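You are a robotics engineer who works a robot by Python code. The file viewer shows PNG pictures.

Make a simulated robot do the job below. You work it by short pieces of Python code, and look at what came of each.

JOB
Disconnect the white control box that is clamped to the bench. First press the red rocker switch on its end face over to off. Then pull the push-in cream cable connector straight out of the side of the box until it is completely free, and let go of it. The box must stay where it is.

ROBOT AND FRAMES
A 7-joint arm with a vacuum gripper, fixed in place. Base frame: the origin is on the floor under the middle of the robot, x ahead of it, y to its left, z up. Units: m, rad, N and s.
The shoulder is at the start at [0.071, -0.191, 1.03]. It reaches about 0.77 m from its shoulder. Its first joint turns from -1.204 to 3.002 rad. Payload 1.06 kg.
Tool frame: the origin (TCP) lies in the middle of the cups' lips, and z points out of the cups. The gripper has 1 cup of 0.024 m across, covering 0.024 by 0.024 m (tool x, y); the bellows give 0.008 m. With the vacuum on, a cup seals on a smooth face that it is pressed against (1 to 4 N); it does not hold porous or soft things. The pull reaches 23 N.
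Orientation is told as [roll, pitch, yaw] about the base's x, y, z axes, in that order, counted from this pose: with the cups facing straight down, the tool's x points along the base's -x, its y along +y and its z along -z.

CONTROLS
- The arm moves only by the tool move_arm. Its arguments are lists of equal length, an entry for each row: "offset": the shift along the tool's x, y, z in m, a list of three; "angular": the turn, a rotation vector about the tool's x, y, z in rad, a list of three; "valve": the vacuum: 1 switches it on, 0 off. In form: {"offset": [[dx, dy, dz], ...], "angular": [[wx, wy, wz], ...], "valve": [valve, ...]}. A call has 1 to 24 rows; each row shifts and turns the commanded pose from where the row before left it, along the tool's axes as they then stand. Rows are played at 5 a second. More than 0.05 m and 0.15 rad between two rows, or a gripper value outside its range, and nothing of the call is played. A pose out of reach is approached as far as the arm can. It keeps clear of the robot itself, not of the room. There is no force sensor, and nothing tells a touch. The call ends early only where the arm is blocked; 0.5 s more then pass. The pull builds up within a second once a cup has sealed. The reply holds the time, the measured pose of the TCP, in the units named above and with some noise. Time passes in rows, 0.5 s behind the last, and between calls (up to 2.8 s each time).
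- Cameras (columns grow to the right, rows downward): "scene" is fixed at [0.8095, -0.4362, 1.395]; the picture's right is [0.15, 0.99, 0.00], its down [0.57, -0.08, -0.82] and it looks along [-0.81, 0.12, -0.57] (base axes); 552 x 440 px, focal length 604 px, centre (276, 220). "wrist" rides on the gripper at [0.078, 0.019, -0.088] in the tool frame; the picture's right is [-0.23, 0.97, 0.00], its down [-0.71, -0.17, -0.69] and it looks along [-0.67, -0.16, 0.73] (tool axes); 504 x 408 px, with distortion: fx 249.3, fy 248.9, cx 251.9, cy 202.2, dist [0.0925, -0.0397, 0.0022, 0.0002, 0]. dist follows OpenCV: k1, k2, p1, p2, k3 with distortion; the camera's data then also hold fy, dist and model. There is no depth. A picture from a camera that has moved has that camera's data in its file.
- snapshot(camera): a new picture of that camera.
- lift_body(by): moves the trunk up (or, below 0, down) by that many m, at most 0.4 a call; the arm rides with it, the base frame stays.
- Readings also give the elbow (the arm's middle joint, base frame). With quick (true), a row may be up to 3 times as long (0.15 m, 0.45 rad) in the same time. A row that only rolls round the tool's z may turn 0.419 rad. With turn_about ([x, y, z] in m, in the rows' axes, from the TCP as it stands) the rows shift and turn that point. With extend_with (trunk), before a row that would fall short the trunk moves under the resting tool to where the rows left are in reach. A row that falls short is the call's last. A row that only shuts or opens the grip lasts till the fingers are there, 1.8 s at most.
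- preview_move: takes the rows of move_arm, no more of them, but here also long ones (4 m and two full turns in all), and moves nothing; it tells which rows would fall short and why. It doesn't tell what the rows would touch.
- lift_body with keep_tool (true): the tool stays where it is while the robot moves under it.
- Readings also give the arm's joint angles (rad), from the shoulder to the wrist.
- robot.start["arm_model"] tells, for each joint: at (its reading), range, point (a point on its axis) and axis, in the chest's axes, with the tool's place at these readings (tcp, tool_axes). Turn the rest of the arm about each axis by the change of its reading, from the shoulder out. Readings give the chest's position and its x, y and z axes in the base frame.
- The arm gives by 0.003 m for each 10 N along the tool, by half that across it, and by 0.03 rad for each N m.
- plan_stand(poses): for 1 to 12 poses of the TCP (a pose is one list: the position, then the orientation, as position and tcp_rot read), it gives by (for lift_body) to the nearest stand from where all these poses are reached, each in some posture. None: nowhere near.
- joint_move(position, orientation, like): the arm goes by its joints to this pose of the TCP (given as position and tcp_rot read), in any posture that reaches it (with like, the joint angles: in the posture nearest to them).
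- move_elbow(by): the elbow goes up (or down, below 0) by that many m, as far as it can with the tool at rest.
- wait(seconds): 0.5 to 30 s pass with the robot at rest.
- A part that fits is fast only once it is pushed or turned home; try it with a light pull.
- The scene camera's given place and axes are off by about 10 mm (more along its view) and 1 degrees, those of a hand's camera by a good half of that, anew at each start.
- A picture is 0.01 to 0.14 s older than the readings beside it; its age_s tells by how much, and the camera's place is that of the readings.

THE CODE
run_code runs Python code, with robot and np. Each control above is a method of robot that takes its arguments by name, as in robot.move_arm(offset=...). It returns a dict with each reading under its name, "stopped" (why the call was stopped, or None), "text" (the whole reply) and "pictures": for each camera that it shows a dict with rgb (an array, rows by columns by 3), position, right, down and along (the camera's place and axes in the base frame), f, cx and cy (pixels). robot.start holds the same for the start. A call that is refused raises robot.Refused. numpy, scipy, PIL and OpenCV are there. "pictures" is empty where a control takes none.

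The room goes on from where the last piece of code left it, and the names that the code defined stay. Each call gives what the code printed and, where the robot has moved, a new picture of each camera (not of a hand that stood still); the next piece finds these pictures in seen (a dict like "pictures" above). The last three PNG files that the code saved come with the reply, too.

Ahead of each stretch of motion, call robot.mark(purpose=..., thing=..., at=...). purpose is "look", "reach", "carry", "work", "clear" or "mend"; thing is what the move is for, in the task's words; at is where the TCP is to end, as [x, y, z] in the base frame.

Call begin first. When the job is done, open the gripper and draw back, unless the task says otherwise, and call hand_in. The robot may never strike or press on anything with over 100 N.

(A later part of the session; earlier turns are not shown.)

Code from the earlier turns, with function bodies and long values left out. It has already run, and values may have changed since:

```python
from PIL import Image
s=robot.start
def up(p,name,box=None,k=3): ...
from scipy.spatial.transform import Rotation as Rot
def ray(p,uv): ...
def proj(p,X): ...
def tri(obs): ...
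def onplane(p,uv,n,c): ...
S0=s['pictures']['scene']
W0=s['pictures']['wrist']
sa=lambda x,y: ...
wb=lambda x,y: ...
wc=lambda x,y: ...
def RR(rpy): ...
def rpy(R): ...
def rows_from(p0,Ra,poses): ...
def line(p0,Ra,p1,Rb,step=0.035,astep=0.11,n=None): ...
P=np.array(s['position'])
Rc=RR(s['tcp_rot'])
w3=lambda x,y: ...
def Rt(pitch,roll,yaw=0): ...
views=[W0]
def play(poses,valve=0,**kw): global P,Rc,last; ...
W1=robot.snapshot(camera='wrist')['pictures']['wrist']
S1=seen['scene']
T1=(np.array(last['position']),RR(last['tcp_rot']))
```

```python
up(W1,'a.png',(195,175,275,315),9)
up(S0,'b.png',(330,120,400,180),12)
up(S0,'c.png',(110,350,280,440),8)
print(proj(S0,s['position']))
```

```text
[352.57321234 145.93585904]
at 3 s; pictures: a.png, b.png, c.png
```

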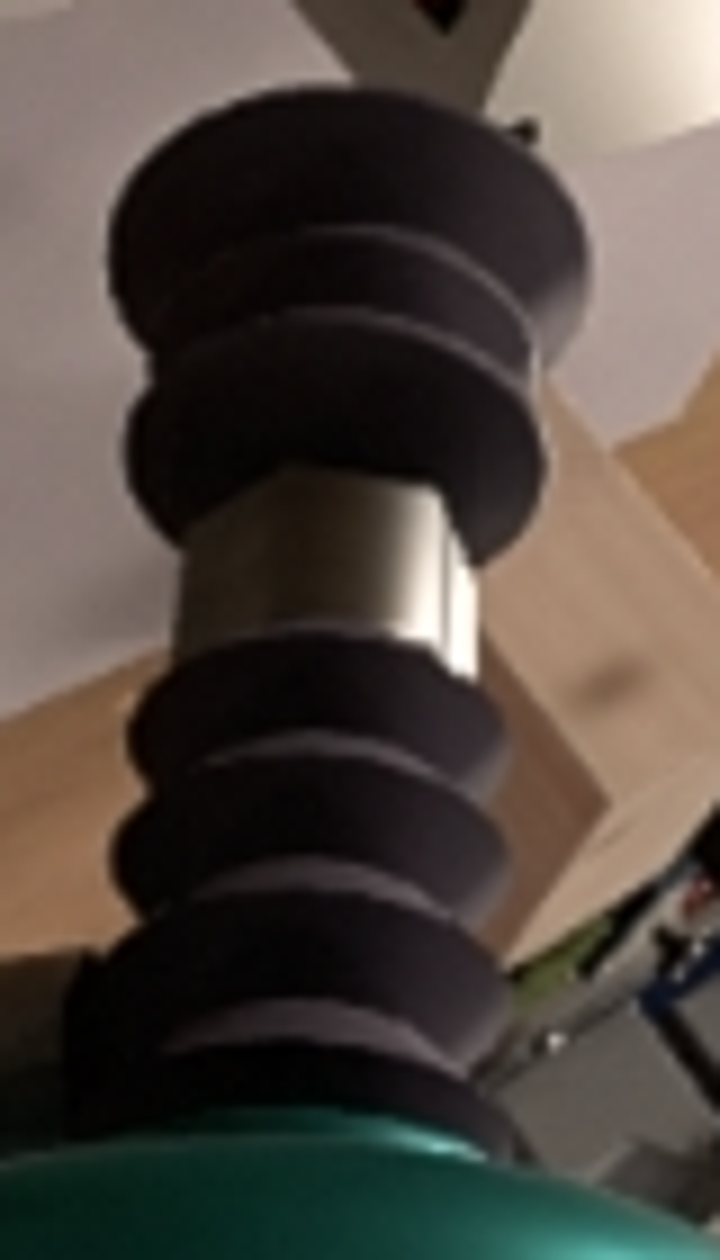

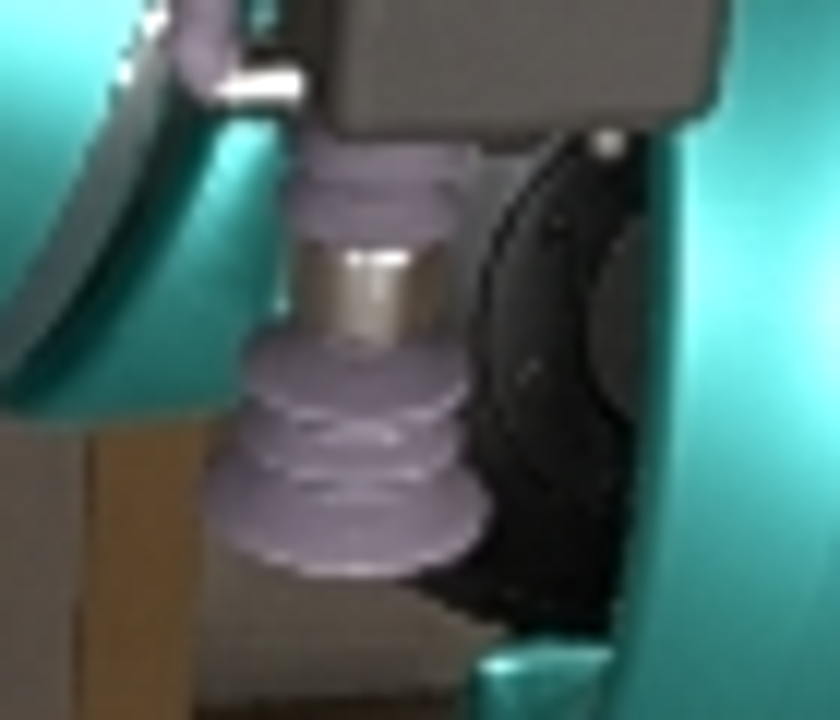

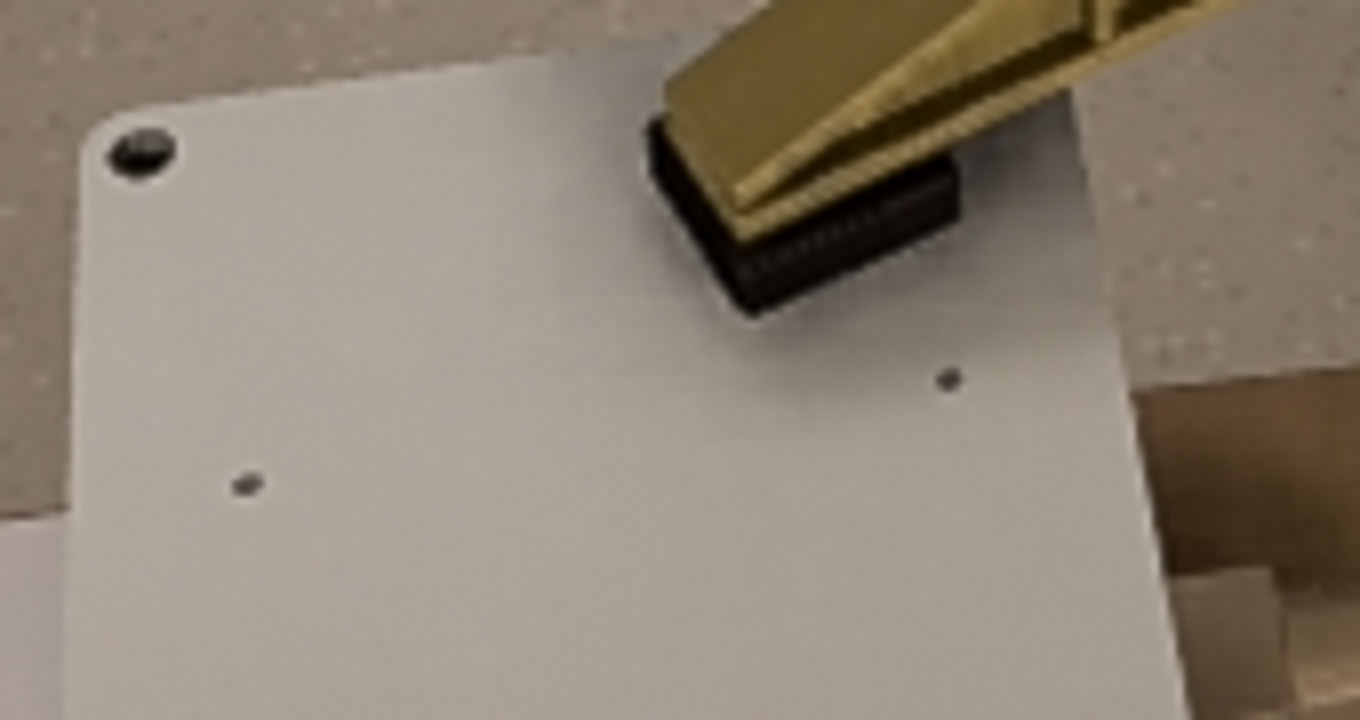

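```python
from scipy.optimize import least_squares
from scipy.ndimage import map_coordinates, gaussian_filter
def cr(x0,y0,k): return lambda x,y:(x0+(x+.5)/k-.5,y0+(y+.5)/k-.5)
T0=(np.array(s['position']),RR(s['tcp_rot']))
# rim edge points
g=W1['rgb'].astype(float).mean(2)
c=cr(195,175,9)(350,262);rim=[]
for th in np.radians(list(range(155,300,8))+list(range(325,385,8))):
    ts=np.linspace(0.85,1.15,61);d=np.array([26.7*np.cos(th),19.5*np.sin(th)])
    v=map_coordinates(g,[c[1]+ts*d[1],c[0]+ts*d[0]],order=3);i=np.argmax(np.gradient(v));rim.append(np.array(c)+ts[i]*d)
rim=np.array(rim)
axis_pts=[cr(195,175,9)(*q) for q in [(335,455),(318,740),(311,860)]]
def Cm(p): return np.array([p['right'],p['down'],p['along']]).T
def orth(M):
    u,_,vt=np.linalg.svd(M);return u@vt
Ct=orth(T0[1].T@Cm(W0)+T1[1].T@Cm(W1));ct=(T0[1].T@(W0['position']-T0[0])+T1[1].T@(W1['position']-T1[0]))/2
print(Ct,ct,T0[1].T@(W0['position']-T0[0]),T1[1].T@(W1['position']-T1[0]))
def mk(p,pos,C):
    q=dict(p);q['position']=pos;q['right'],q['down'],q['along']=C.T;return q
def wcam(p,x):
    C=orth(Cm(p));return mk(p,np.array(p['position'])+C@x[:3],C@Rot.from_rotvec(x[3:6]).as_matrix())
toolcam=mk(W0,ct,Ct)
c1=cr(210,125,14);cb=cr(260,0,14);sc=cr(110,350,8)
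V={'W0':W0,'W1':W1,'S':S0}
obs={'led':{'W0':wc(474,385),'W1':c1(543,155)},'red':{'W0':wc(614,337),'W1':w3(763,336)},'blk':{'W0':wc(745,307),'W1':w3(791,263)},
'O':{'W0':wc(282,372),'W1':c1(300,469)},'I':{'W0':wc(258,440),'W1':c1(423,571)},
'bzTL':{'W0':wc(183,518),'W1':c1(485,757)},'bzBR':{'W0':wc(412,348),'W1':c1(345,224)},
'sA':{'W0':wc(121,617),'S':sc(141,153)},'sB':{'W0':wc(852,451),'W1':w3(915,242)},'sC':{'W0':wb(509,763),'W1':w3(1025,489)},'sD':{'W0':wb(783,711),'W1':w3(1202,260)},
'dot':{'W0':wb(330,565),'W1':w3(875,516),'S':sc(247,485)},'dot2':{'W0':wb(709,662),'W1':w3(1133,295)},
'dot3':{'W0':wb(606,713),'W1':w3(1071,406)},'dot4':{'W0':wb(638,709),'W1':w3(1092,380)},
'paper':{'W0':w3(150,492),'W1':w3(467,556)},'paper2':{'W0':w3(513,483),'W1':w3(683,42)},
'conA':{'W1':cb(592,130),'S':sc(1272,567)},
}
tcpobs=[(T0[0],cr(330,120,12)(348,503)),(T1[0],cr(130,150,7)(421,795))]
flat=['sA','sB','sC','sD','dot','dot2','dot3','dot4']
def BA():
    global X,cams,xw,xs
    names=list(obs);wv=[k for k in V if k!='S']
    X0=np.array([tri([(V[k],uv) for k,uv in obs[n].items()])[0] for n in names])
    def unpack(x):
        xw=x[:6];xs=x[6:12];rad=x[12];dv=x[13:13+6*len(wv)].reshape(-1,6);X=dict(zip(names,x[13+6*len(wv):].reshape(-1,3)))
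        cams={k:wcam(V[k],xw+dv[i]) for i,k in enumerate(wv)};cams['S']=wcam(S0,xs)
        return xw,xs,rad,dv,X,cams
    def res(x):
        xw,xs,rad,dv,X,cams=unpack(x);r=[]
        r+=list(xw[:3]/0.006)+list(xw[3:]/0.011)+list(xs[:3]/0.012)+list(xs[3:]/0.018)+[rad/0.0003]
        r+=list((dv/np.array([.0004]*3+[.0015]*3)).ravel())
        for n in names:
            for k,uv in obs[n].items(): r+=list((proj(cams[k],X[n])-uv)/0.5)
        for p,uv in tcpobs: r+=list((proj(cams['S'],p)-uv)/0.7)
        tc=wcam(toolcam,xw)
        for uv in rim:
            o,d=ray(tc,uv);q=o-d*o[2]/d[2];r.append((np.hypot(q[0],q[1])-0.012-rad)/0.0004)
        for uv in axis_pts:
            o,d=ray(tc,uv);nn=np.cross(d,[0,0,1]);r.append(o@nn/np.linalg.norm(nn)/0.0003)
        z=np.array([X[n][2] for n in flat]);r+=list((z-z.mean())/0.0006)
        return np.array(r)
    x0=np.r_[np.zeros(13+6*len(wv)),X0.ravel()]
    so=least_squares(res,x0,x_scale=0.001,loss='soft_l1',f_scale=2)
    xw,xs,rad,dv,X,cams=unpack(so.x)
    cov=np.linalg.inv(so.jac.T@so.jac);sd=np.sqrt(np.diag(cov))
    print('cost',so.cost,'xw',xw.round(4),sd[:6].round(4),'xs',xs.round(4),'rad',rad)
    for i,n in enumerate(names): print(n,X[n].round(4),sd[13+6*len(wv)+3*i:][:3].round(4),{k:(proj(cams[k],X[n])-uv).round(1).tolist() for k,uv in obs[n].items()})
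    print([(proj(cams['S'],p)-uv).round(1) for p,uv in tcpobs])
BA()
```

```text
[[-2.36007851e-01 -7.06525433e-01 -6.67174719e-01]
 [ 9.71750785e-01 -1.72186862e-01 -1.61406621e-01]
 [-8.40837933e-04 -6.86420787e-01  7.27204095e-01]] [ 0.07834845  0.01770406 -0.08672427] [ 0.0787      0.01741359 -0.08641746] [ 0.0779969   0.01799453 -0.08703109]
cost 9.90941769295259 xw [ 0.0091 -0.0031  0.0017 -0.0061  0.0059 -0.0037] [0.0004 0.0006 0.0012 0.0058 0.0035 0.0053] xs [-0.0022 -0.011   0.0287  0.0131 -0.     -0.0035] rad 0.0005201492982342094
led [ 0.351  -0.4679  0.9194] [0.0022 0.0018 0.0021] {'W0': [-0.1, 0.1], 'W1': [-0.0, -0.1]}
red [ 0.3496 -0.4482  0.9163] [0.002  0.0014 0.0019] {'W0': [0.0, -0.0], 'W1': [0.0, 0.0]}
blk [ 0.3485 -0.429   0.9165] [0.0018 0.0012 0.0018] {'W0': [0.0, -0.0], 'W1': [0.0, 0.0]}
O [ 0.3462 -0.4942  0.9154] [0.0025 0.0025 0.0025] {'W0': [-0.1, 0.1], 'W1': [-0.0, -0.1]}
I [ 0.3486 -0.4941  0.926 ] [0.0024 0.0024 0.0022] {'W0': [-0.1, 0.1], 'W1': [-0.0, -0.1]}
bzTL [ 0.3535 -0.5047  0.9331] [0.0025 0.0025 0.0021] {'W0': [-0.1, 0.1], 'W1': [-0.0, -0.1]}
bzBR [ 0.3522 -0.4832  0.906 ] [0.0026 0.0023 0.0026] {'W0': [0.3, -0.4], 'W1': [0.1, 0.3]}
sA [ 0.3625 -0.5165  0.9399] [0.001  0.0011 0.001 ] {'W0': [0.1, -0.0], 'S': [-0.1, -0.0]}
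sB [ 0.3567 -0.411   0.94  ] [0.0012 0.0009 0.0011] {'W0': [0.1, 0.1], 'W1': [-0.1, -0.0]}
sC [ 0.5297 -0.5086  0.9398] [0.0028 0.0027 0.0012] {'W0': [0.0, -0.1], 'W1': [0.1, 0.1]}
sD [ 0.522  -0.4038  0.94  ] [0.0027 0.002  0.0011] {'W0': [0.3, -0.1], 'W1': [-0.1, 0.1]}
dot [ 0.4139 -0.502   0.94  ] [0.0011 0.0013 0.001 ] {'W0': [0.1, 0.1], 'W1': [-0.1, -0.0], 'S': [0.0, 0.0]}
dot2 [ 0.4889 -0.4179  0.9397] [0.0023 0.0018 0.0011] {'W0': [-0.3, 0.1], 'W1': [0.1, -0.1]}
dot3 [ 0.5087 -0.4627  0.9397] [0.0025 0.0022 0.0012] {'W0': [-0.3, 0.1], 'W1': [0.1, -0.1]}
dot4 [ 0.509  -0.4511  0.9398] [0.0025 0.0021 0.0011] {'W0': [-0.1, 0.1], 'W1': [0.0, -0.1]}
paper [ 0.3149 -0.5762  0.8566] [0.0051 0.0102 0.009 ] {'W0': [0.0, -0.0], 'W1': [0.0, 0.0]}
paper2 [ 0.3476 -0.406   0.8577] [0.002  0.0011 0.0023] {'W0': [-0.0, 0.2], 'W1': [-0.1, -0.0]}
conA [ 0.3963 -0.3837  0.8805] [0.0012 0.0011 0.0012] {'W1': [0.0, -0.0], 'S': [-0.0, 0.0]}
[array([-0.2,  0. ]), array([0.4, 0. ])]
at 3 s; pictures: none, as the robot has not moved
```

```python
Rs=Rt(-1.17,1.57,0.05)
ax=Rs[:,2];upv=np.array([0,0,1.])-ax*ax[2];upv/=np.linalg.norm(upv)
contact=np.array([0.3455,-0.494,0.9125])
pre=contact-0.012*upv-0.025*ax
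print(pre,ax,upv)
poses=line(P,Rc,pre,Rs,step=0.03,astep=0.12)
o,a=rows_from(P,Rc,poses);t=robot.preview_move(offset=o,angular=a,valve=[0]*len(o))['text'];print(t)
if 'every row' in t:
    robot.mark(purpose='reach',thing='red rocker switch',at=pre.tolist())
    play(poses)
    r=robot.snapshot(camera='wrist');W2=r['pictures']['wrist'];T2=(np.array(last['position']),RR(last['tcp_rot']))
    up(W2,'a.png',None,3)
    up(W2,'b.png',(190,120,310,230),10)
```

```text
[ 0.31783403 -0.49538445  0.91120478] [ 0.9195999   0.04601835 -0.39015168] [0.3896641  0.01949946 0.9207506 ]
every row is in reach
time_s: 4.5
position: [0.3166, -0.4968, 0.9101]
tcp_rot: [1.17, 0.004, -1.518]
joint angles: [2.536, 2.41, -1.962, 1.96, -1.131, 0.613, -2.417]
elbow: [-0.113, -0.4113, 0.9399]
joints allow a turn about the tool's z of: [6.283, -0.698]
trunk travel left (down, up): [-0.325, 0.167]
chest position: [0.0532, -0.0006, 1.0448]
chest axes: [[0.8564, 0.0, -0.5164], [0.0, 1.0, 0.0], [0.5164, 0.0, 0.8564]]
pos err [-0.0012 -0.0014 -0.0011] rot err [0.0047 0.0002 0.0025] stopped None
at 5 s; pictures: scene, wrist, a.png, b.png
```

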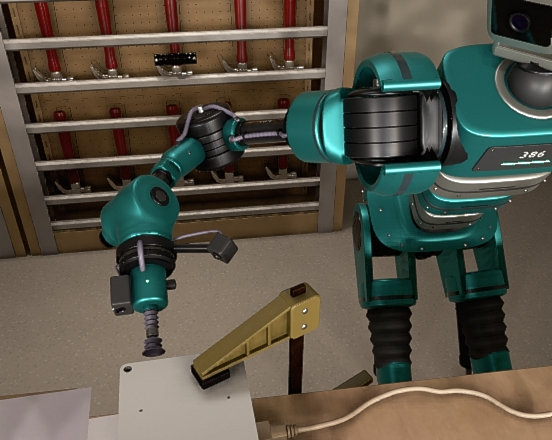

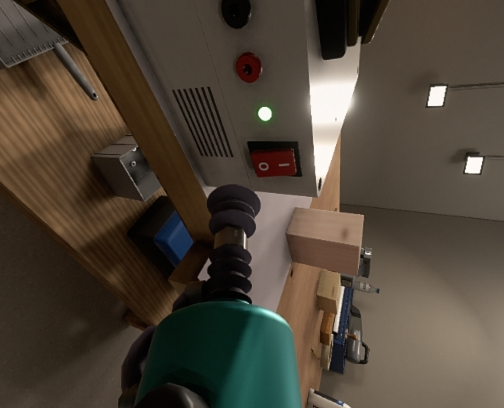

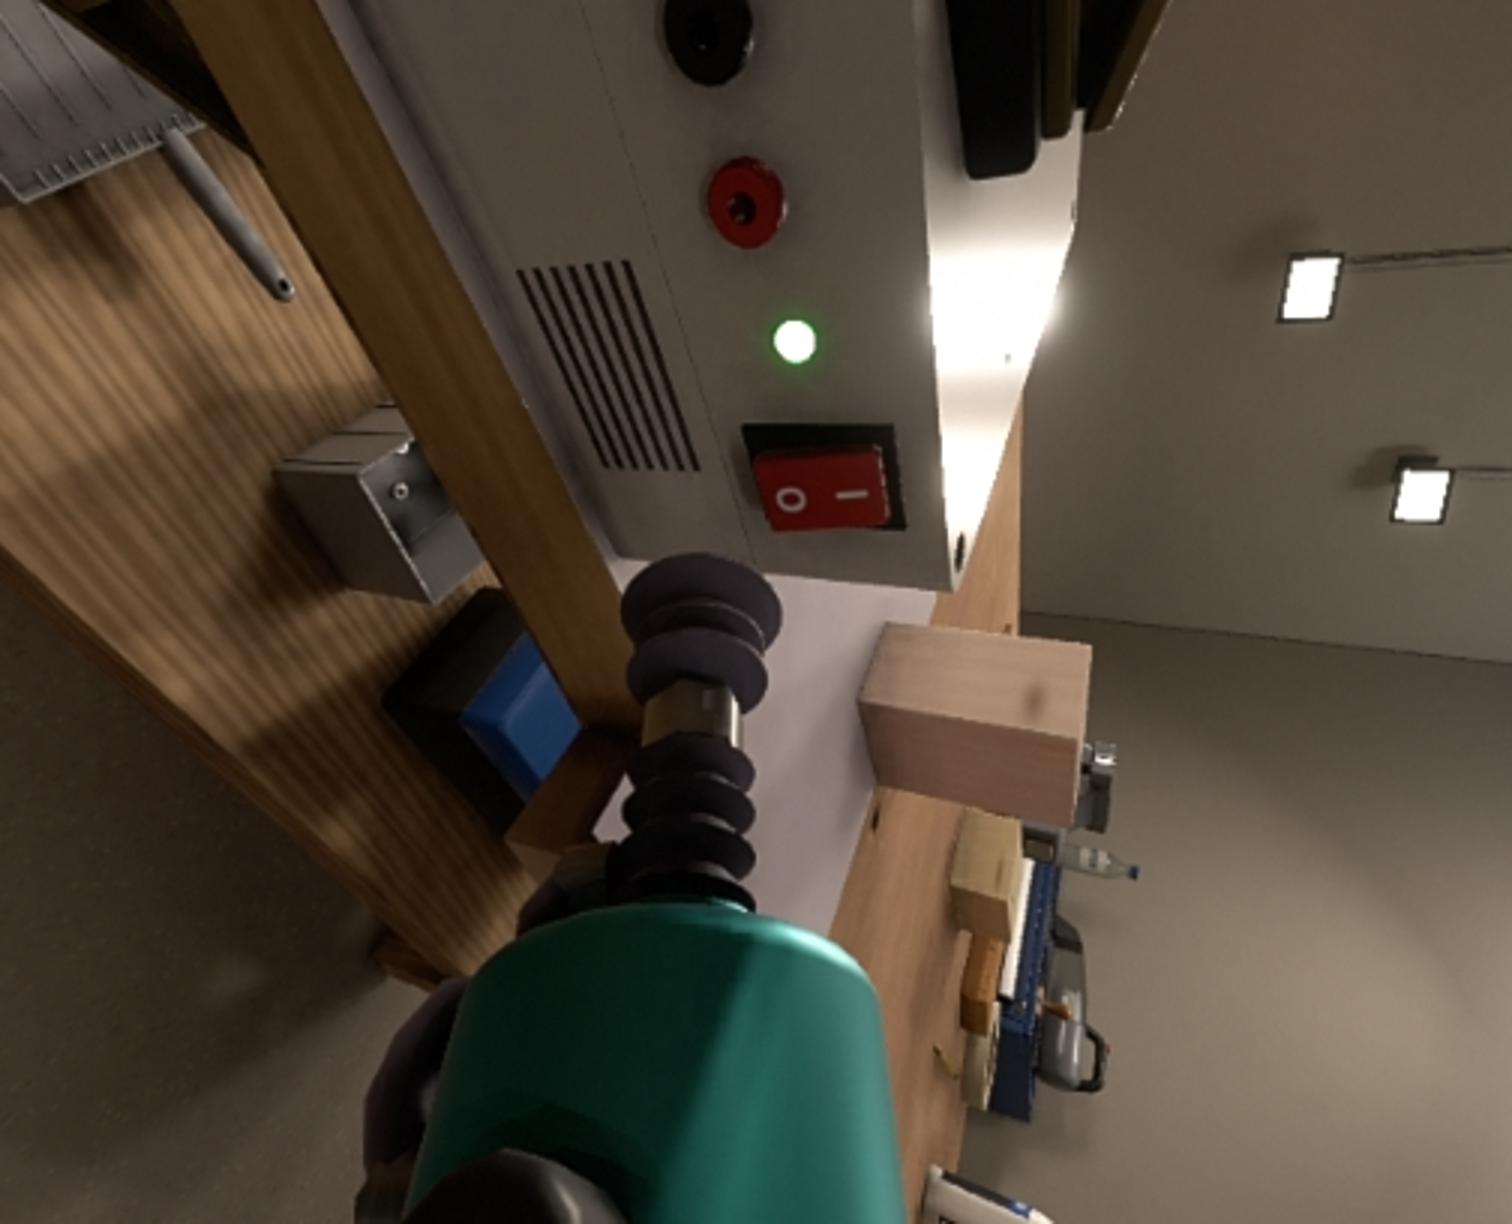

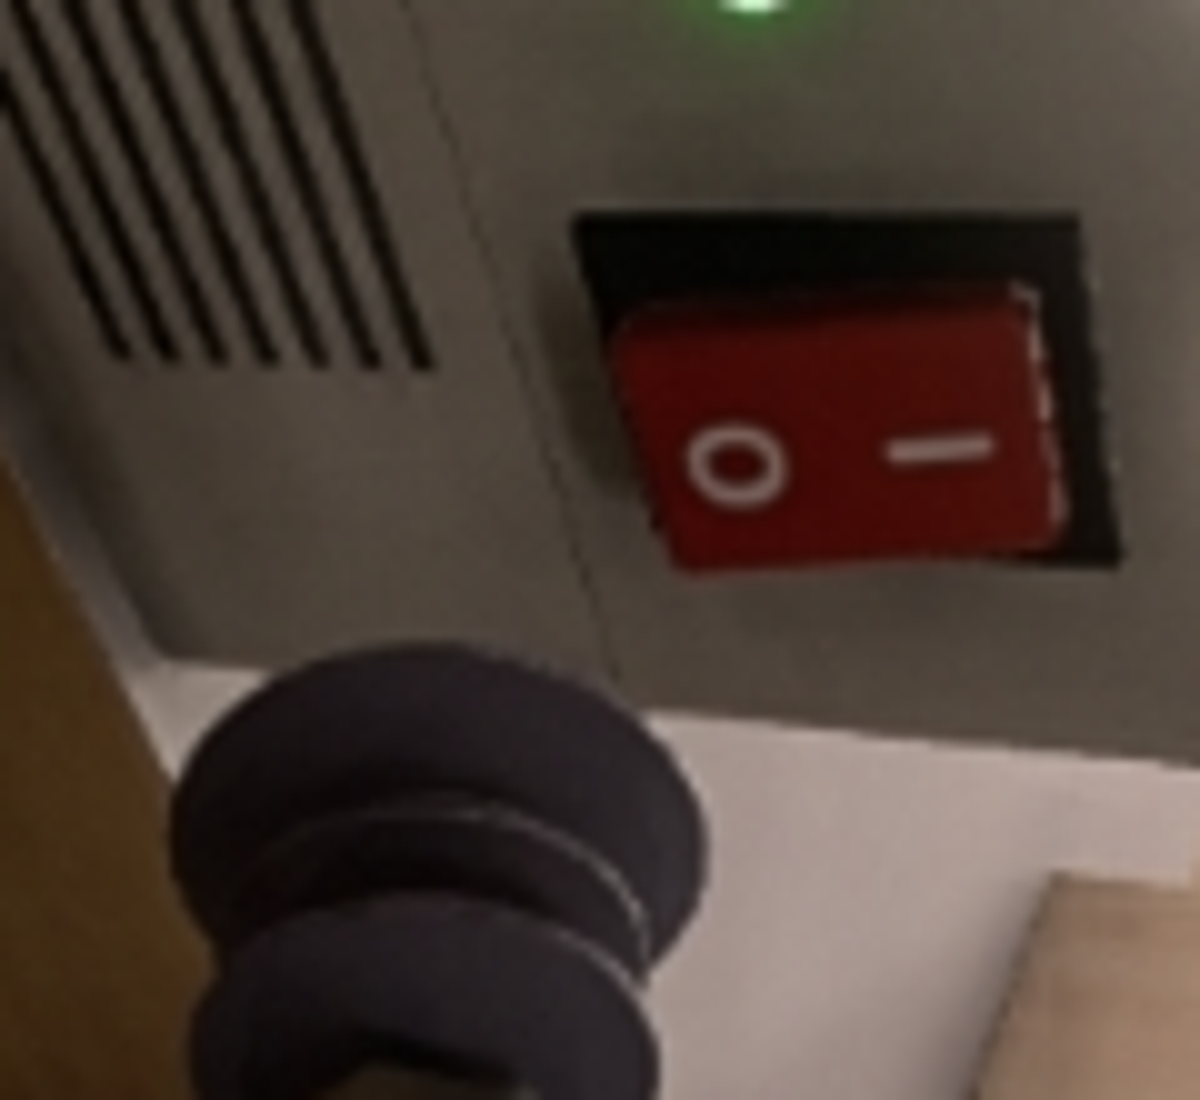

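```python
S2=seen['scene'];V['W2']=W2;c2=cr(190,120,10)
for n,uv in dict(led=w3(795,341),red=w3(744,205),blk=w3(706,35),O=c2(738,465),I=c2(940,448),bzTL=c2(1123,568),bzBR=c2(572,215),sA=w3(960,551)).items(): obs[n]['W2']=uv
obs['bzTR']={'W0':wc(325,485),'W1':c1(603,503),'W2':c2(1077,213)}
obs['rkBL']={'W1':c1(222,508),'W2':c2(680,575)}
obs['rkBR']={'W1':c1(290,330),'W2':c2(612,340)}
obs['vent1']={'W1':c1(205,245),'W2':c2(428,371)}
BA()
up(S2,'a.png',(125,315,185,375),14)
print(proj(cams['S'],T2[0]))
```

```text
cost 14.685856262711164 xw [ 0.0091 -0.0032  0.001  -0.007   0.0067 -0.0042] [0.0003 0.0005 0.001  0.0048 0.0028 0.0047] xs [-0.003  -0.0111  0.0273  0.0128  0.0011 -0.0035] rad 0.0005938570545780357
led [ 0.3522 -0.4691  0.9184] [0.0013 0.001  0.001 ] {'W0': [-0.1, 0.1], 'W1': [-0.0, 0.1], 'W2': [-0.0, -0.1]}
red [ 0.3509 -0.4493  0.915 ] [0.0012 0.0008 0.0009] {'W0': [0.1, -0.0], 'W1': [-0.1, 0.1], 'W2': [0.0, -0.0]}
blk [ 0.351  -0.4306  0.9144] [0.0011 0.0008 0.0009] {'W0': [0.3, 0.3], 'W1': [-0.2, 0.7], 'W2': [-0.2, -0.2]}
O [ 0.3471 -0.4955  0.9145] [0.0015 0.0013 0.0011] {'W0': [-0.2, 0.1], 'W1': [0.0, -0.0], 'W2': [-0.1, -0.1]}
I [ 0.3498 -0.4956  0.925 ] [0.0014 0.0012 0.0009] {'W0': [-0.2, 0.1], 'W1': [-0.0, -0.0], 'W2': [-0.0, -0.1]}
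bzTL [ 0.3543 -0.506   0.9325] [0.0014 0.0013 0.0009] {'W0': [-0.3, 0.1], 'W1': [-0.0, 0.0], 'W2': [-0.1, -0.2]}
bzBR [ 0.3535 -0.4845  0.9045] [0.0017 0.0013 0.0012] {'W0': [0.4, -0.4], 'W1': [0.1, 0.1], 'W2': [0.1, 0.1]}
sA [ 0.3629 -0.5169  0.9398] [0.0009 0.0009 0.0007] {'W0': [0.1, -0.1], 'S': [-0.1, -0.0], 'W2': [-0.0, -0.0]}
sB [ 0.357  -0.4112  0.9398] [0.0012 0.0008 0.0009] {'W0': [0.1, -0.0], 'W1': [-0.1, 0.0]}
sC [ 0.5313 -0.5094  0.9396] [0.0026 0.0023 0.001 ] {'W0': [-0.1, -0.1], 'W1': [0.1, 0.1]}
sD [ 0.5233 -0.404   0.9398] [0.0025 0.0016 0.001 ] {'W0': [0.2, -0.1], 'W1': [-0.1, 0.1]}
dot [ 0.4144 -0.5024  0.9399] [0.0011 0.0011 0.0008] {'W0': [-0.1, -0.0], 'W1': [-0.0, -0.1], 'S': [-0.0, 0.1]}
dot2 [ 0.49   -0.4182  0.9395] [0.0022 0.0015 0.001 ] {'W0': [-0.4, 0.1], 'W1': [0.2, -0.1]}
dot3 [ 0.51   -0.4633  0.9396] [0.0023 0.0018 0.001 ] {'W0': [-0.3, 0.1], 'W1': [0.1, -0.1]}
dot4 [ 0.5103 -0.4516  0.9396] [0.0023 0.0018 0.001 ] {'W0': [-0.2, 0.1], 'W1': [0.1, -0.1]}
paper [ 0.3179 -0.5827  0.8511] [0.0049 0.0096 0.0086] {'W0': [-0.1, 0.1], 'W1': [-0.0, -0.1]}
paper2 [ 0.3483 -0.4064  0.8567] [0.0019 0.0009 0.0022] {'W0': [0.0, -0.0], 'W1': [0.0, 0.0]}
conA [ 0.3966 -0.3838  0.8801] [0.0011 0.0009 0.001 ] {'W1': [-0.0, 0.0], 'S': [0.0, -0.0]}
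bzTR [ 0.3534 -0.4842  0.9324] [0.0013 0.0011 0.0009] {'W0': [0.4, 0.1], 'W1': [-0.2, -0.3], 'W2': [0.2, 0.2]}
rkBL [ 0.347  -0.5031  0.9095] [0.0024 0.0021 0.0017] {'W1': [-0.1, 0.2], 'W2': [-0.0, -0.1]}
rkBR [ 0.3481 -0.4888  0.9083] [0.0024 0.0018 0.0017] {'W1': [0.1, -0.5], 'W2': [0.1, 0.3]}
vent1 [ 0.3566 -0.4968  0.8902] [0.0031 0.0023 0.0025] {'W1': [0.0, -0.1], 'W2': [0.0, 0.1]}
[array([-0.4,  0.1]), array([ 0.6, -0.2])]
[152.66033176 352.67985028]
at 5 s; pictures: a.png
```

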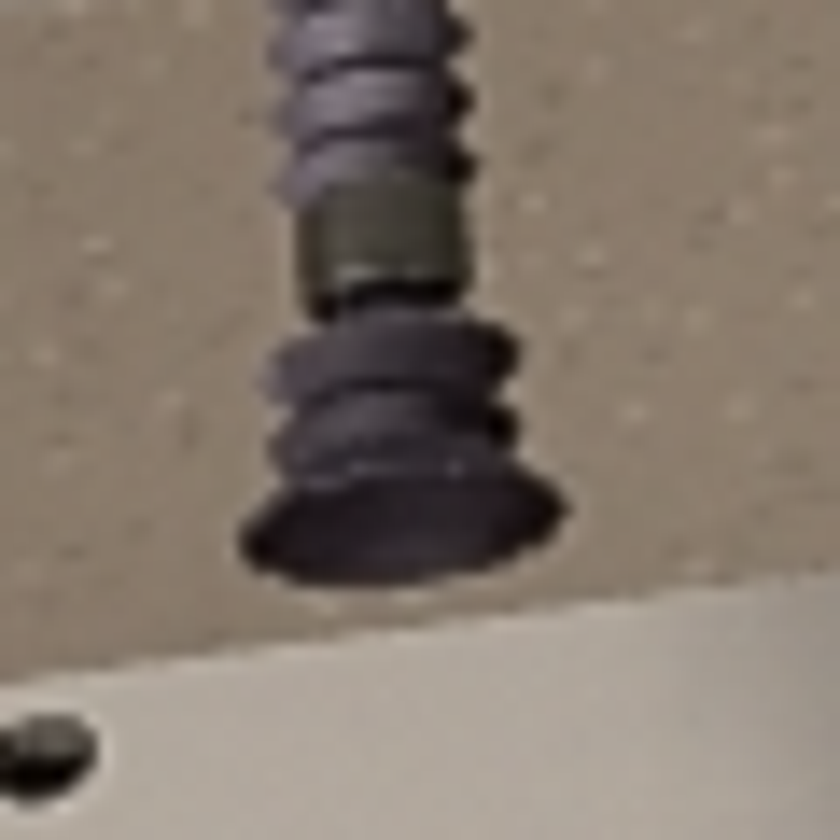

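```python
tcpobs.append((T2[0],cr(125,315,14)(404,526)))
contact=np.array([0.3467,-0.4955,0.9138])
tc0=contact-0.012*upv
bias=np.array([0.0006,0.0007,0.0005])
end=tc0+0.009*ax+bias
robot.mark(purpose='work',thing='red rocker switch',at=end.tolist())
poses=[(tc0+d*ax+bias,Rs) for d in (-0.013,-0.004,0.001,0.005,0.009)]
play(poses)
W3=robot.snapshot(camera='wrist')['pictures']['wrist']
up(W3,'b.png',(190,130,320,250),9)
```

```text
time_s: 5.8
position: [0.3476, -0.4915, 0.8978]
tcp_rot: [1.168, 0.003, -1.518]
joint angles: [2.55, 2.306, -2.035, 1.92, -1.162, 0.522, -2.372]
elbow: [-0.0918, -0.4302, 0.9468]
joints allow a turn about the tool's z of: [6.283, -0.698]
trunk travel left (down, up): [-0.33, 0.162]
chest position: [0.0528, -0.0007, 1.0448]
chest axes: [[0.8566, 0.0, -0.516], [0.0001, 1.0, 0.0001], [0.516, -0.0001, 0.8566]]
pos err [-0.0033  0.0031 -0.0019] rot err [0.0036 0.0022 0.0025] stopped None
at 6 s; pictures: scene, wrist, b.png
```

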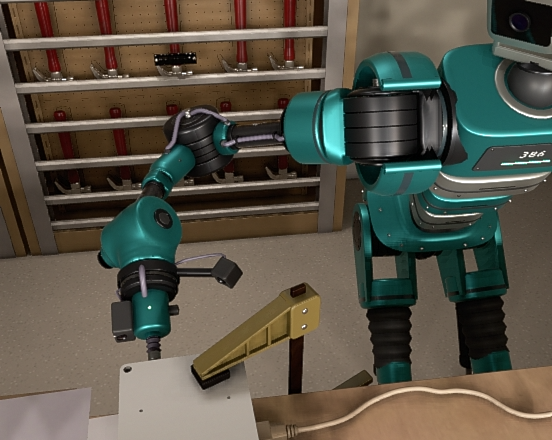

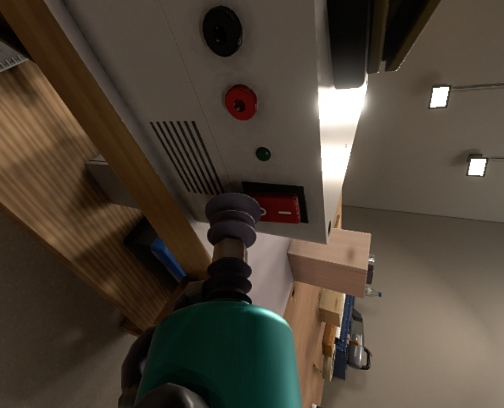

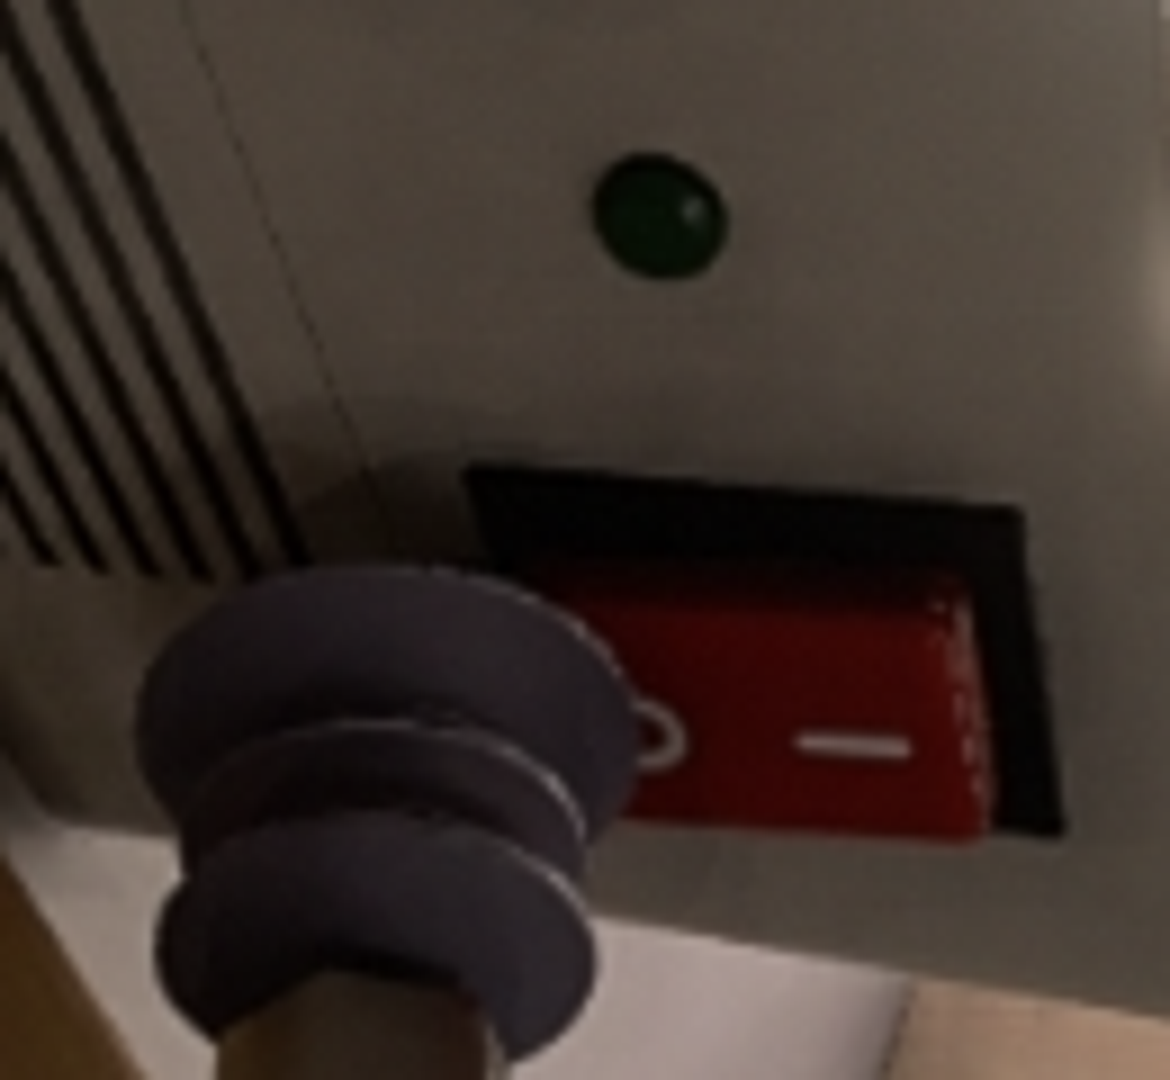

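```python
c3=cr(190,130,9)
V['W3']=W3
for n,uv in dict(led=c3(660,215),red=(239.8,103.3),bzTL=c3(1066,835),bzBR=c3(466,466),bzTR=c3(1022,508)).items(): 
    if n!='red': obs[n]['W3']=uv
import io,contextlib
with contextlib.redirect_stdout(io.StringIO()) as f: BA()
print('\n'.join(l for l in f.getvalue().split('\n') if 'W3' in l or l[:2] in('O ','I ','co')))
yy=X['I'][1]
for nm,q in dict(O=(640,735),I=(853,745),I0=(797,743),I1=(910,748)).items(): print(nm,onplane(cams['W3'],c3(*q),[0,1,0],yy))
for nm,q in dict(O=(738,465),I=(940,448),I0=(888,452),I1=(992,443)).items(): print('before',nm,onplane(cams['W2'],c2(*q),[0,1,0],yy))
for q in [(625,820),(975,843)]: print(onplane(cams['W3'],c3(*q),[0,1,0],yy-0.008))
for q in [(690,575),(880,555),(1050,548)]: print('before',onplane(cams['W2'],c2(*q),[0,1,0],yy-0.008))
print(W3['position'],last['position'],seen['wrist']['position'])
```

```text
cost 16.501923777001927 xw [ 0.0091 -0.0031  0.0014 -0.0053  0.0062 -0.005 ] [0.0003 0.0005 0.001  0.0043 0.0025 0.0044] xs [-0.0005 -0.0116  0.0262  0.0119 -0.0029 -0.0035] rad 0.0005548839474385207
led [ 0.3525 -0.4693  0.9179] [0.0013 0.0009 0.0008] {'W0': [0.1, 0.2], 'W1': [0.1, 0.0], 'W2': [-0.1, -0.2], 'W3': [0.0, 0.2]}
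O [ 0.3471 -0.4956  0.9142] [0.0015 0.0013 0.001 ] {'W0': [-0.2, 0.1], 'W1': [0.0, -0.0], 'W2': [-0.1, -0.1]}
I [ 0.3498 -0.4957  0.9246] [0.0013 0.0012 0.0009] {'W0': [-0.2, 0.1], 'W1': [-0.0, -0.0], 'W2': [-0.0, -0.1]}
bzTL [ 0.3541 -0.506   0.9323] [0.0011 0.0011 0.0007] {'W0': [-0.4, 0.0], 'W1': [-0.1, 0.0], 'W2': [0.1, -0.1], 'W3': [-0.1, -0.1]}
bzBR [ 0.3532 -0.4845  0.9042] [0.0014 0.0012 0.0011] {'W0': [0.3, -0.6], 'W1': [-0.1, 0.1], 'W2': [-0.1, 0.2], 'W3': [0.3, -0.2]}
conA [ 0.3968 -0.3839  0.8795] [0.0009 0.0007 0.0008] {'W1': [0.0, -0.0], 'S': [-0.0, 0.0]}
bzTR [ 0.3535 -0.4843  0.932 ] [0.0011 0.0009 0.0007] {'W0': [0.4, 0.1], 'W1': [-0.3, -0.3], 'W2': [0.2, 0.2], 'W3': [0.0, -0.0]}
O [ 0.3471 -0.4957  0.9137]
I [ 0.3485 -0.4957  0.9243]
I0 [ 0.3481 -0.4957  0.9216]
I1 [ 0.3488 -0.4957  0.927 ]
before O [ 0.3473 -0.4957  0.9141]
before I [ 0.3498 -0.4957  0.9246]
before I0 [ 0.3492 -0.4957  0.9219]
before I1 [ 0.3504 -0.4957  0.9272]
[ 0.3484 -0.5037  0.9107]
[ 0.3506 -0.5037  0.9288]
before [ 0.3477 -0.5037  0.9094]
before [ 0.3508 -0.5037  0.9197]
before [ 0.3524 -0.5037  0.9289]
[ 0.2708 -0.4204  0.9496] [0.3476, -0.4915, 0.8978] [ 0.2708 -0.4204  0.9496]
at 6 s; pictures: none, as the robot has not moved
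```

```python
end2=P+0.004*ax+np.array([0,-0.001,-0.0008])
robot.mark(purpose='work',thing='red rocker switch',at=end2.tolist())
play(line(P,Rc,end2,Rs,n=2))
W4=robot.snapshot(camera='wrist')['pictures']['wrist']
up(W4,'b.png',(190,130,320,250),9)
```

```text
time_s: 6.8
position: [0.3505, -0.4954, 0.8959]
tcp_rot: [1.17, 0.003, -1.518]
joint angles: [2.562, 2.297, -2.051, 1.906, -1.157, 0.518, -2.382]
elbow: [-0.0852, -0.4352, 0.9456]
joints allow a turn about the tool's z of: [6.283, -0.698]
trunk travel left (down, up): [-0.33, 0.162]
chest position: [0.0527, -0.0007, 1.0448]
chest axes: [[0.8566, 0.0001, -0.5159], [0.0, 1.0, 0.0001], [0.5159, -0.0001, 0.8566]]
pos err [-0.0041  0.     -0.0015] rot err [0.0037 0.0002 0.0025] stopped None
at 7 s; pictures: scene, wrist, b.png
```

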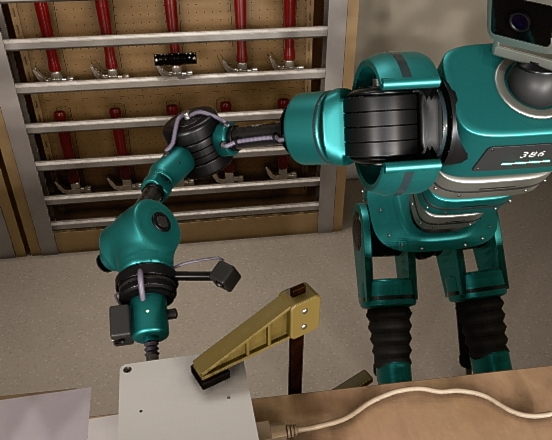

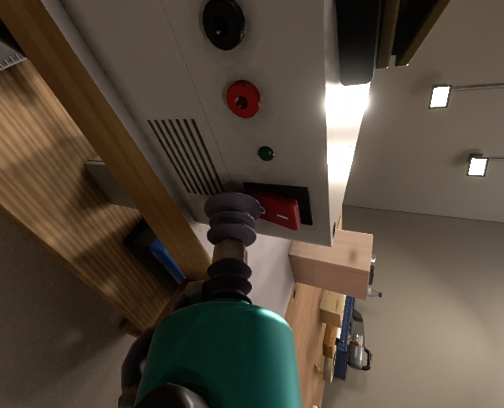

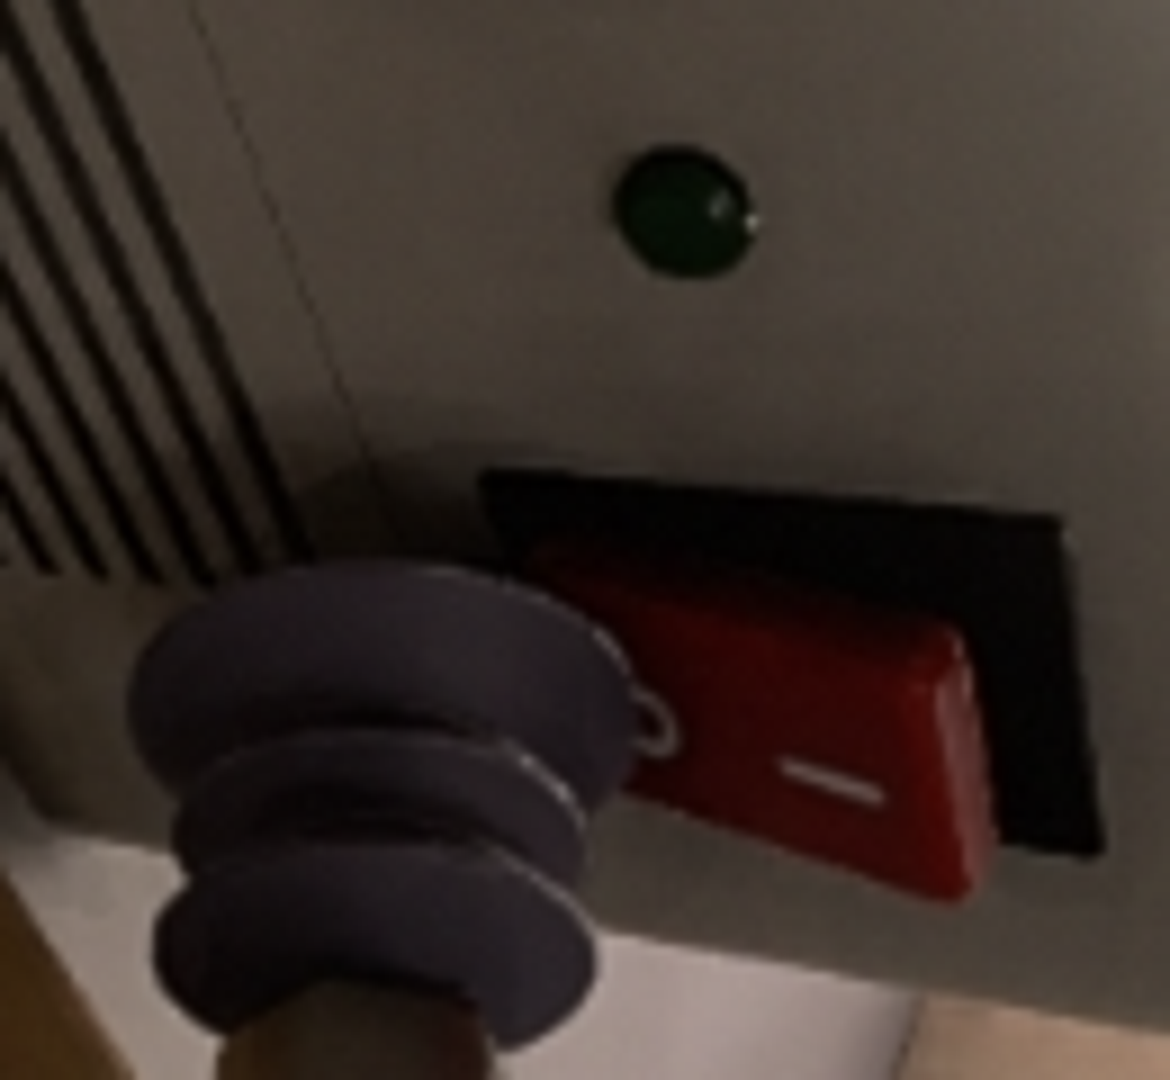

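```python
zc=X['conA'][2]
for q in [(592,130),(812,210),(668,530),(445,490)]: print('W1 top',onplane(cams['W1'],cb(*q),[0,0,1],zc))
print('side bottom',onplane(cams['W1'],cb(415,25),[1,0,0],X['conA'][0]))
for q in [(430,528),(718,598),(210,372)]: print('socket',onplane(cams['W1'],cb(*q),[0,1,0],-0.4015))
sd_=cr(220,380,8)
for q in [(390,328),(290,338),(412,462),(312,478),(410,368),(530,362),(530,440),(415,462),(625,400),(900,355)]: print('S',q,onplane(cams['S'],sd_(*q),[0,0,1],zc),onplane(cams['S'],sd_(*q),[0,0,1],0.868))
for n,a,b in [('bartop',(952,108),(697,487)),('clamp tip',(535,403),(400,507)),('clamptip2',(570,455),(458,543)),('head',(880,140),(615,447))]:
    print(n,tri([(cams['S'],sa(*a)),(cams['W0'],wb(*b))]))
for q in [(1040,148),(925,192),(985,90),(880,140)]: print(onplane(cams['S'],sa(*q),[0,0,1],1.0))
for q in [(720,545),(790,490),(900,457),(1040,440),(1130,485),(1250,503),(1400,538),(1510,538)]: print('cable',onplane(cams['W0'],w3(*q),[0,0,1],0.86))
im=np.clip((W1['rgb']/255.)**0.6*255,0,255).astype(np.uint8)
up({'rgb':im},'a.png',(260,0,340,60),14)
im=np.mean([S0['rgb'],S1['rgb'],S2['rgb'],seen['scene']['rgb']],0)
im=np.clip((im/255.)**0.7*300-30,0,255).astype(np.uint8)
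up({'rgb':im},'b.png',(245,405,325,440),16)
```

```text
W1 top [ 0.3968 -0.3839  0.8795]
W1 top [ 0.418  -0.383   0.8795]
W1 top [ 0.4186 -0.3996  0.8795]
W1 top [ 0.3974 -0.4013  0.8795]
side bottom [ 0.3968 -0.3842  0.8644]
socket [ 0.3865 -0.4015  0.8887]
socket [ 0.422  -0.4015  0.8828]
socket [ 0.3858 -0.4015  0.8696]
S (390, 328) [ 0.3969 -0.3841  0.8795] [ 0.3882 -0.383   0.868 ]
S (290, 338) [ 0.3966 -0.3967  0.8795] [ 0.3879 -0.3959  0.868 ]
S (412, 462) [ 0.4166 -0.384   0.8795] [ 0.4084 -0.3829  0.868 ]
S (312, 478) [ 0.4172 -0.3964  0.8795] [ 0.4089 -0.3956  0.868 ]
S (410, 368) [ 0.4031 -0.3824  0.8795] [ 0.3946 -0.3813  0.868 ]
S (530, 362) [ 0.4044 -0.3675  0.8795] [ 0.3959 -0.366   0.868 ]
S (530, 440) [ 0.4156 -0.3692  0.8795] [ 0.4073 -0.3678  0.868 ]
S (415, 462) [ 0.4167 -0.3837  0.8795] [ 0.4085 -0.3826  0.868 ]
S (625, 400) [ 0.4116 -0.3567  0.8795] [ 0.4032 -0.355   0.868 ]
S (900, 355) [ 0.4099 -0.3215  0.8795] [ 0.4015 -0.319   0.868 ]
bartop (array([ 0.3405, -0.3467,  1.0034]), [0.0003, 0.0003])
clamp tip (array([ 0.3783, -0.4523,  0.957 ]), [0.0004, 0.0004])
clamptip2 (array([ 0.3951, -0.4452,  0.9571]), [0.0001, 0.0001])
head (array([ 0.3366, -0.3644,  0.9922]), [0.0003, 0.0003])
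[ 0.3538 -0.3278  1.    ]
[ 0.3651 -0.3577  1.    ]
[ 0.3308 -0.3369  1.    ]
[ 0.3455 -0.3655  1.    ]
cable [ 0.4061 -0.3168  0.86  ]
cable [ 0.3804 -0.274   0.86  ]
cable [ 0.3741 -0.2195  0.86  ]
cable [ 0.3803 -0.1561  0.86  ]
cable [ 0.4162 -0.1139  0.86  ]
cable [ 0.441  -0.0575  0.86  ]
cable [0.4813 0.0174 0.86  ]
cable [0.4935 0.0688 0.86  ]
at 7 s; pictures: a.png, b.png
```

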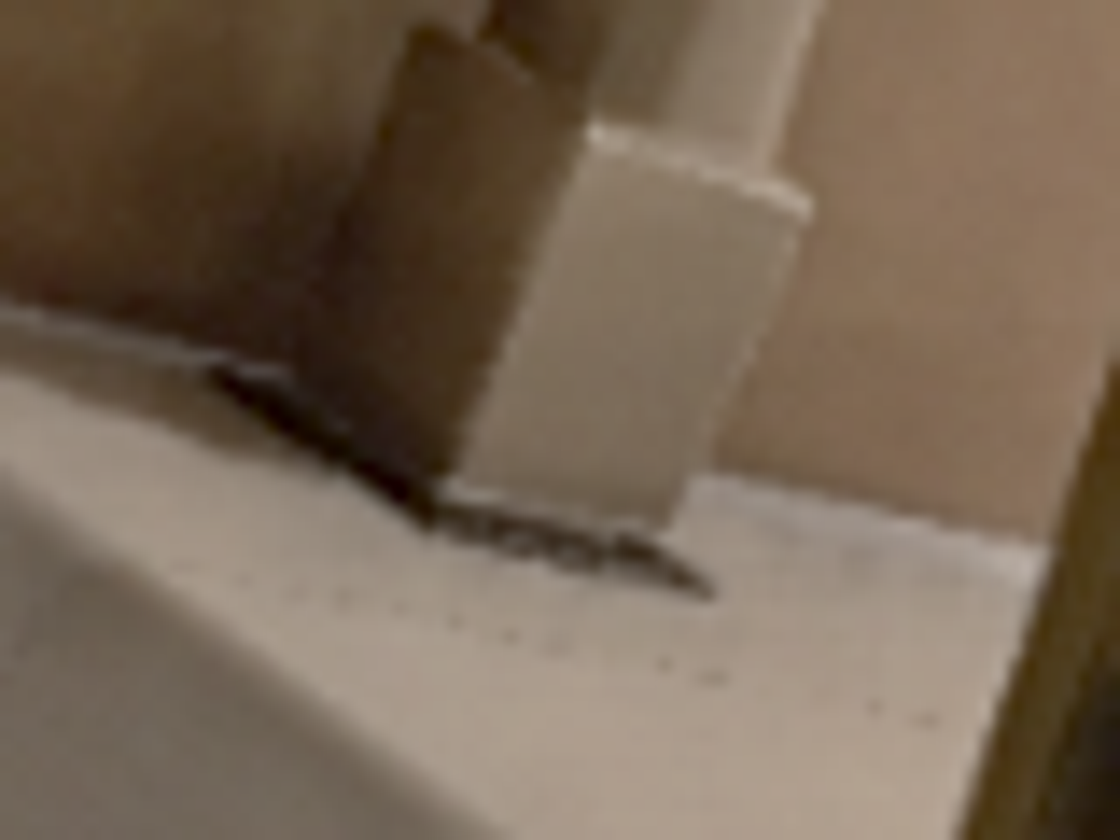

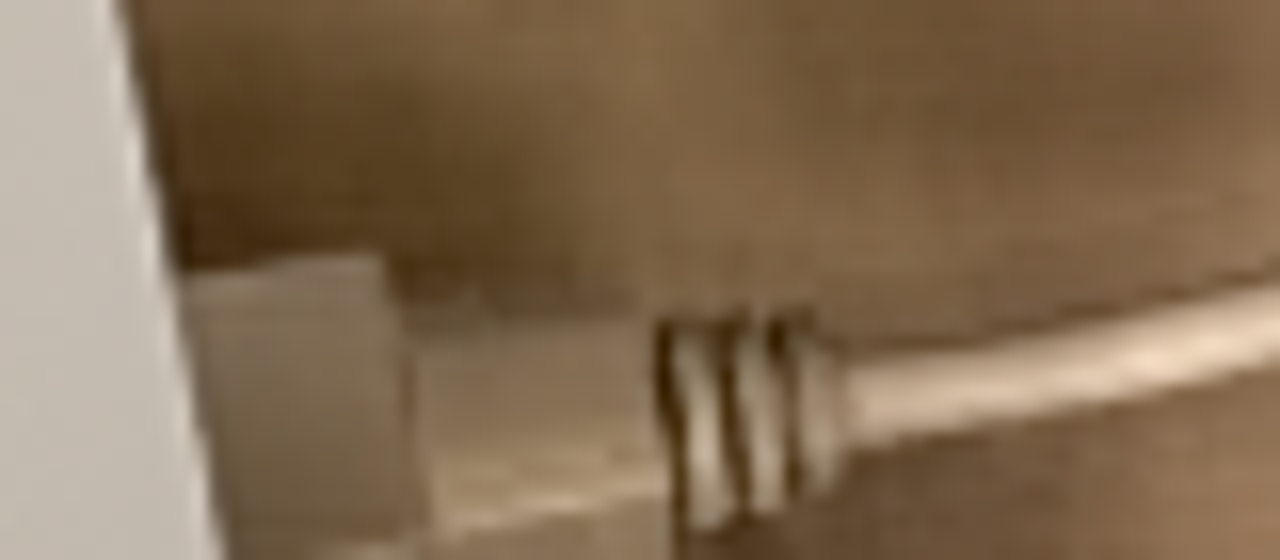

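```python
S4=seen['scene'];T4=(np.array(last['position']),RR(last['tcp_rot']))
from PIL import ImageDraw
def overlay(pic,T,box,k,name,segs):
    im=Image.fromarray(np.clip((pic['rgb']/255.)**0.7*255,0,255).astype(np.uint8)).crop(box);im=im.resize((im.width*k,im.height*k),Image.BICUBIC);d=ImageDraw.Draw(im)
    for col,pts in segs:
        uv=[(proj(cams['S'],T[0]+T[1]@np.array(q))+.5-box[:2])*k for q in pts]
        d.line([tuple(u) for u in uv],fill=col,width=1)
    im.save(name)
def circ(r,z): return [(r*np.cos(t),r*np.sin(t),z) for t in np.linspace(0,2*np.pi,40)]
def boxs(lo,hi,col):
    out=[]
    for z in (lo[2],hi[2]): out.append((col,[(lo[0],lo[1],z),(hi[0],lo[1],z),(hi[0],hi[1],z),(lo[0],hi[1],z),(lo[0],lo[1],z)]))
    for x in (lo[0],hi[0]):
        for y in (lo[1],hi[1]): out.append((col,[(x,y,lo[2]),(x,y,hi[2])]))
    return out
segs=[('red',circ(.0125,0)),('red',circ(.02,-.055)),('red',circ(.02,-.1)),('yellow',circ(.034,-.1)),('yellow',circ(.034,-.125))]+boxs((-.045,-.016,-.092),(-.02,.016,-.055),'cyan')
overlay(S0,T0,(310,10,430,180),6,'a.png',segs)
overlay(S1,T1,(95,50,285,275),5,'b.png',segs)
overlay(S2,T2,(90,170,250,365),6,'c.png',segs)
for q in [(1070,90),(1130,395),(1190,715)]: print(onplane(cams['S'],sc(*q),[0,0,1],0.9398))
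```

```text
[ 0.3695 -0.4049  0.9398]
[ 0.4166 -0.4026  0.9398]
[ 0.4598 -0.4009  0.9398]
at 7 s; pictures: a.png, b.png, c.png
```

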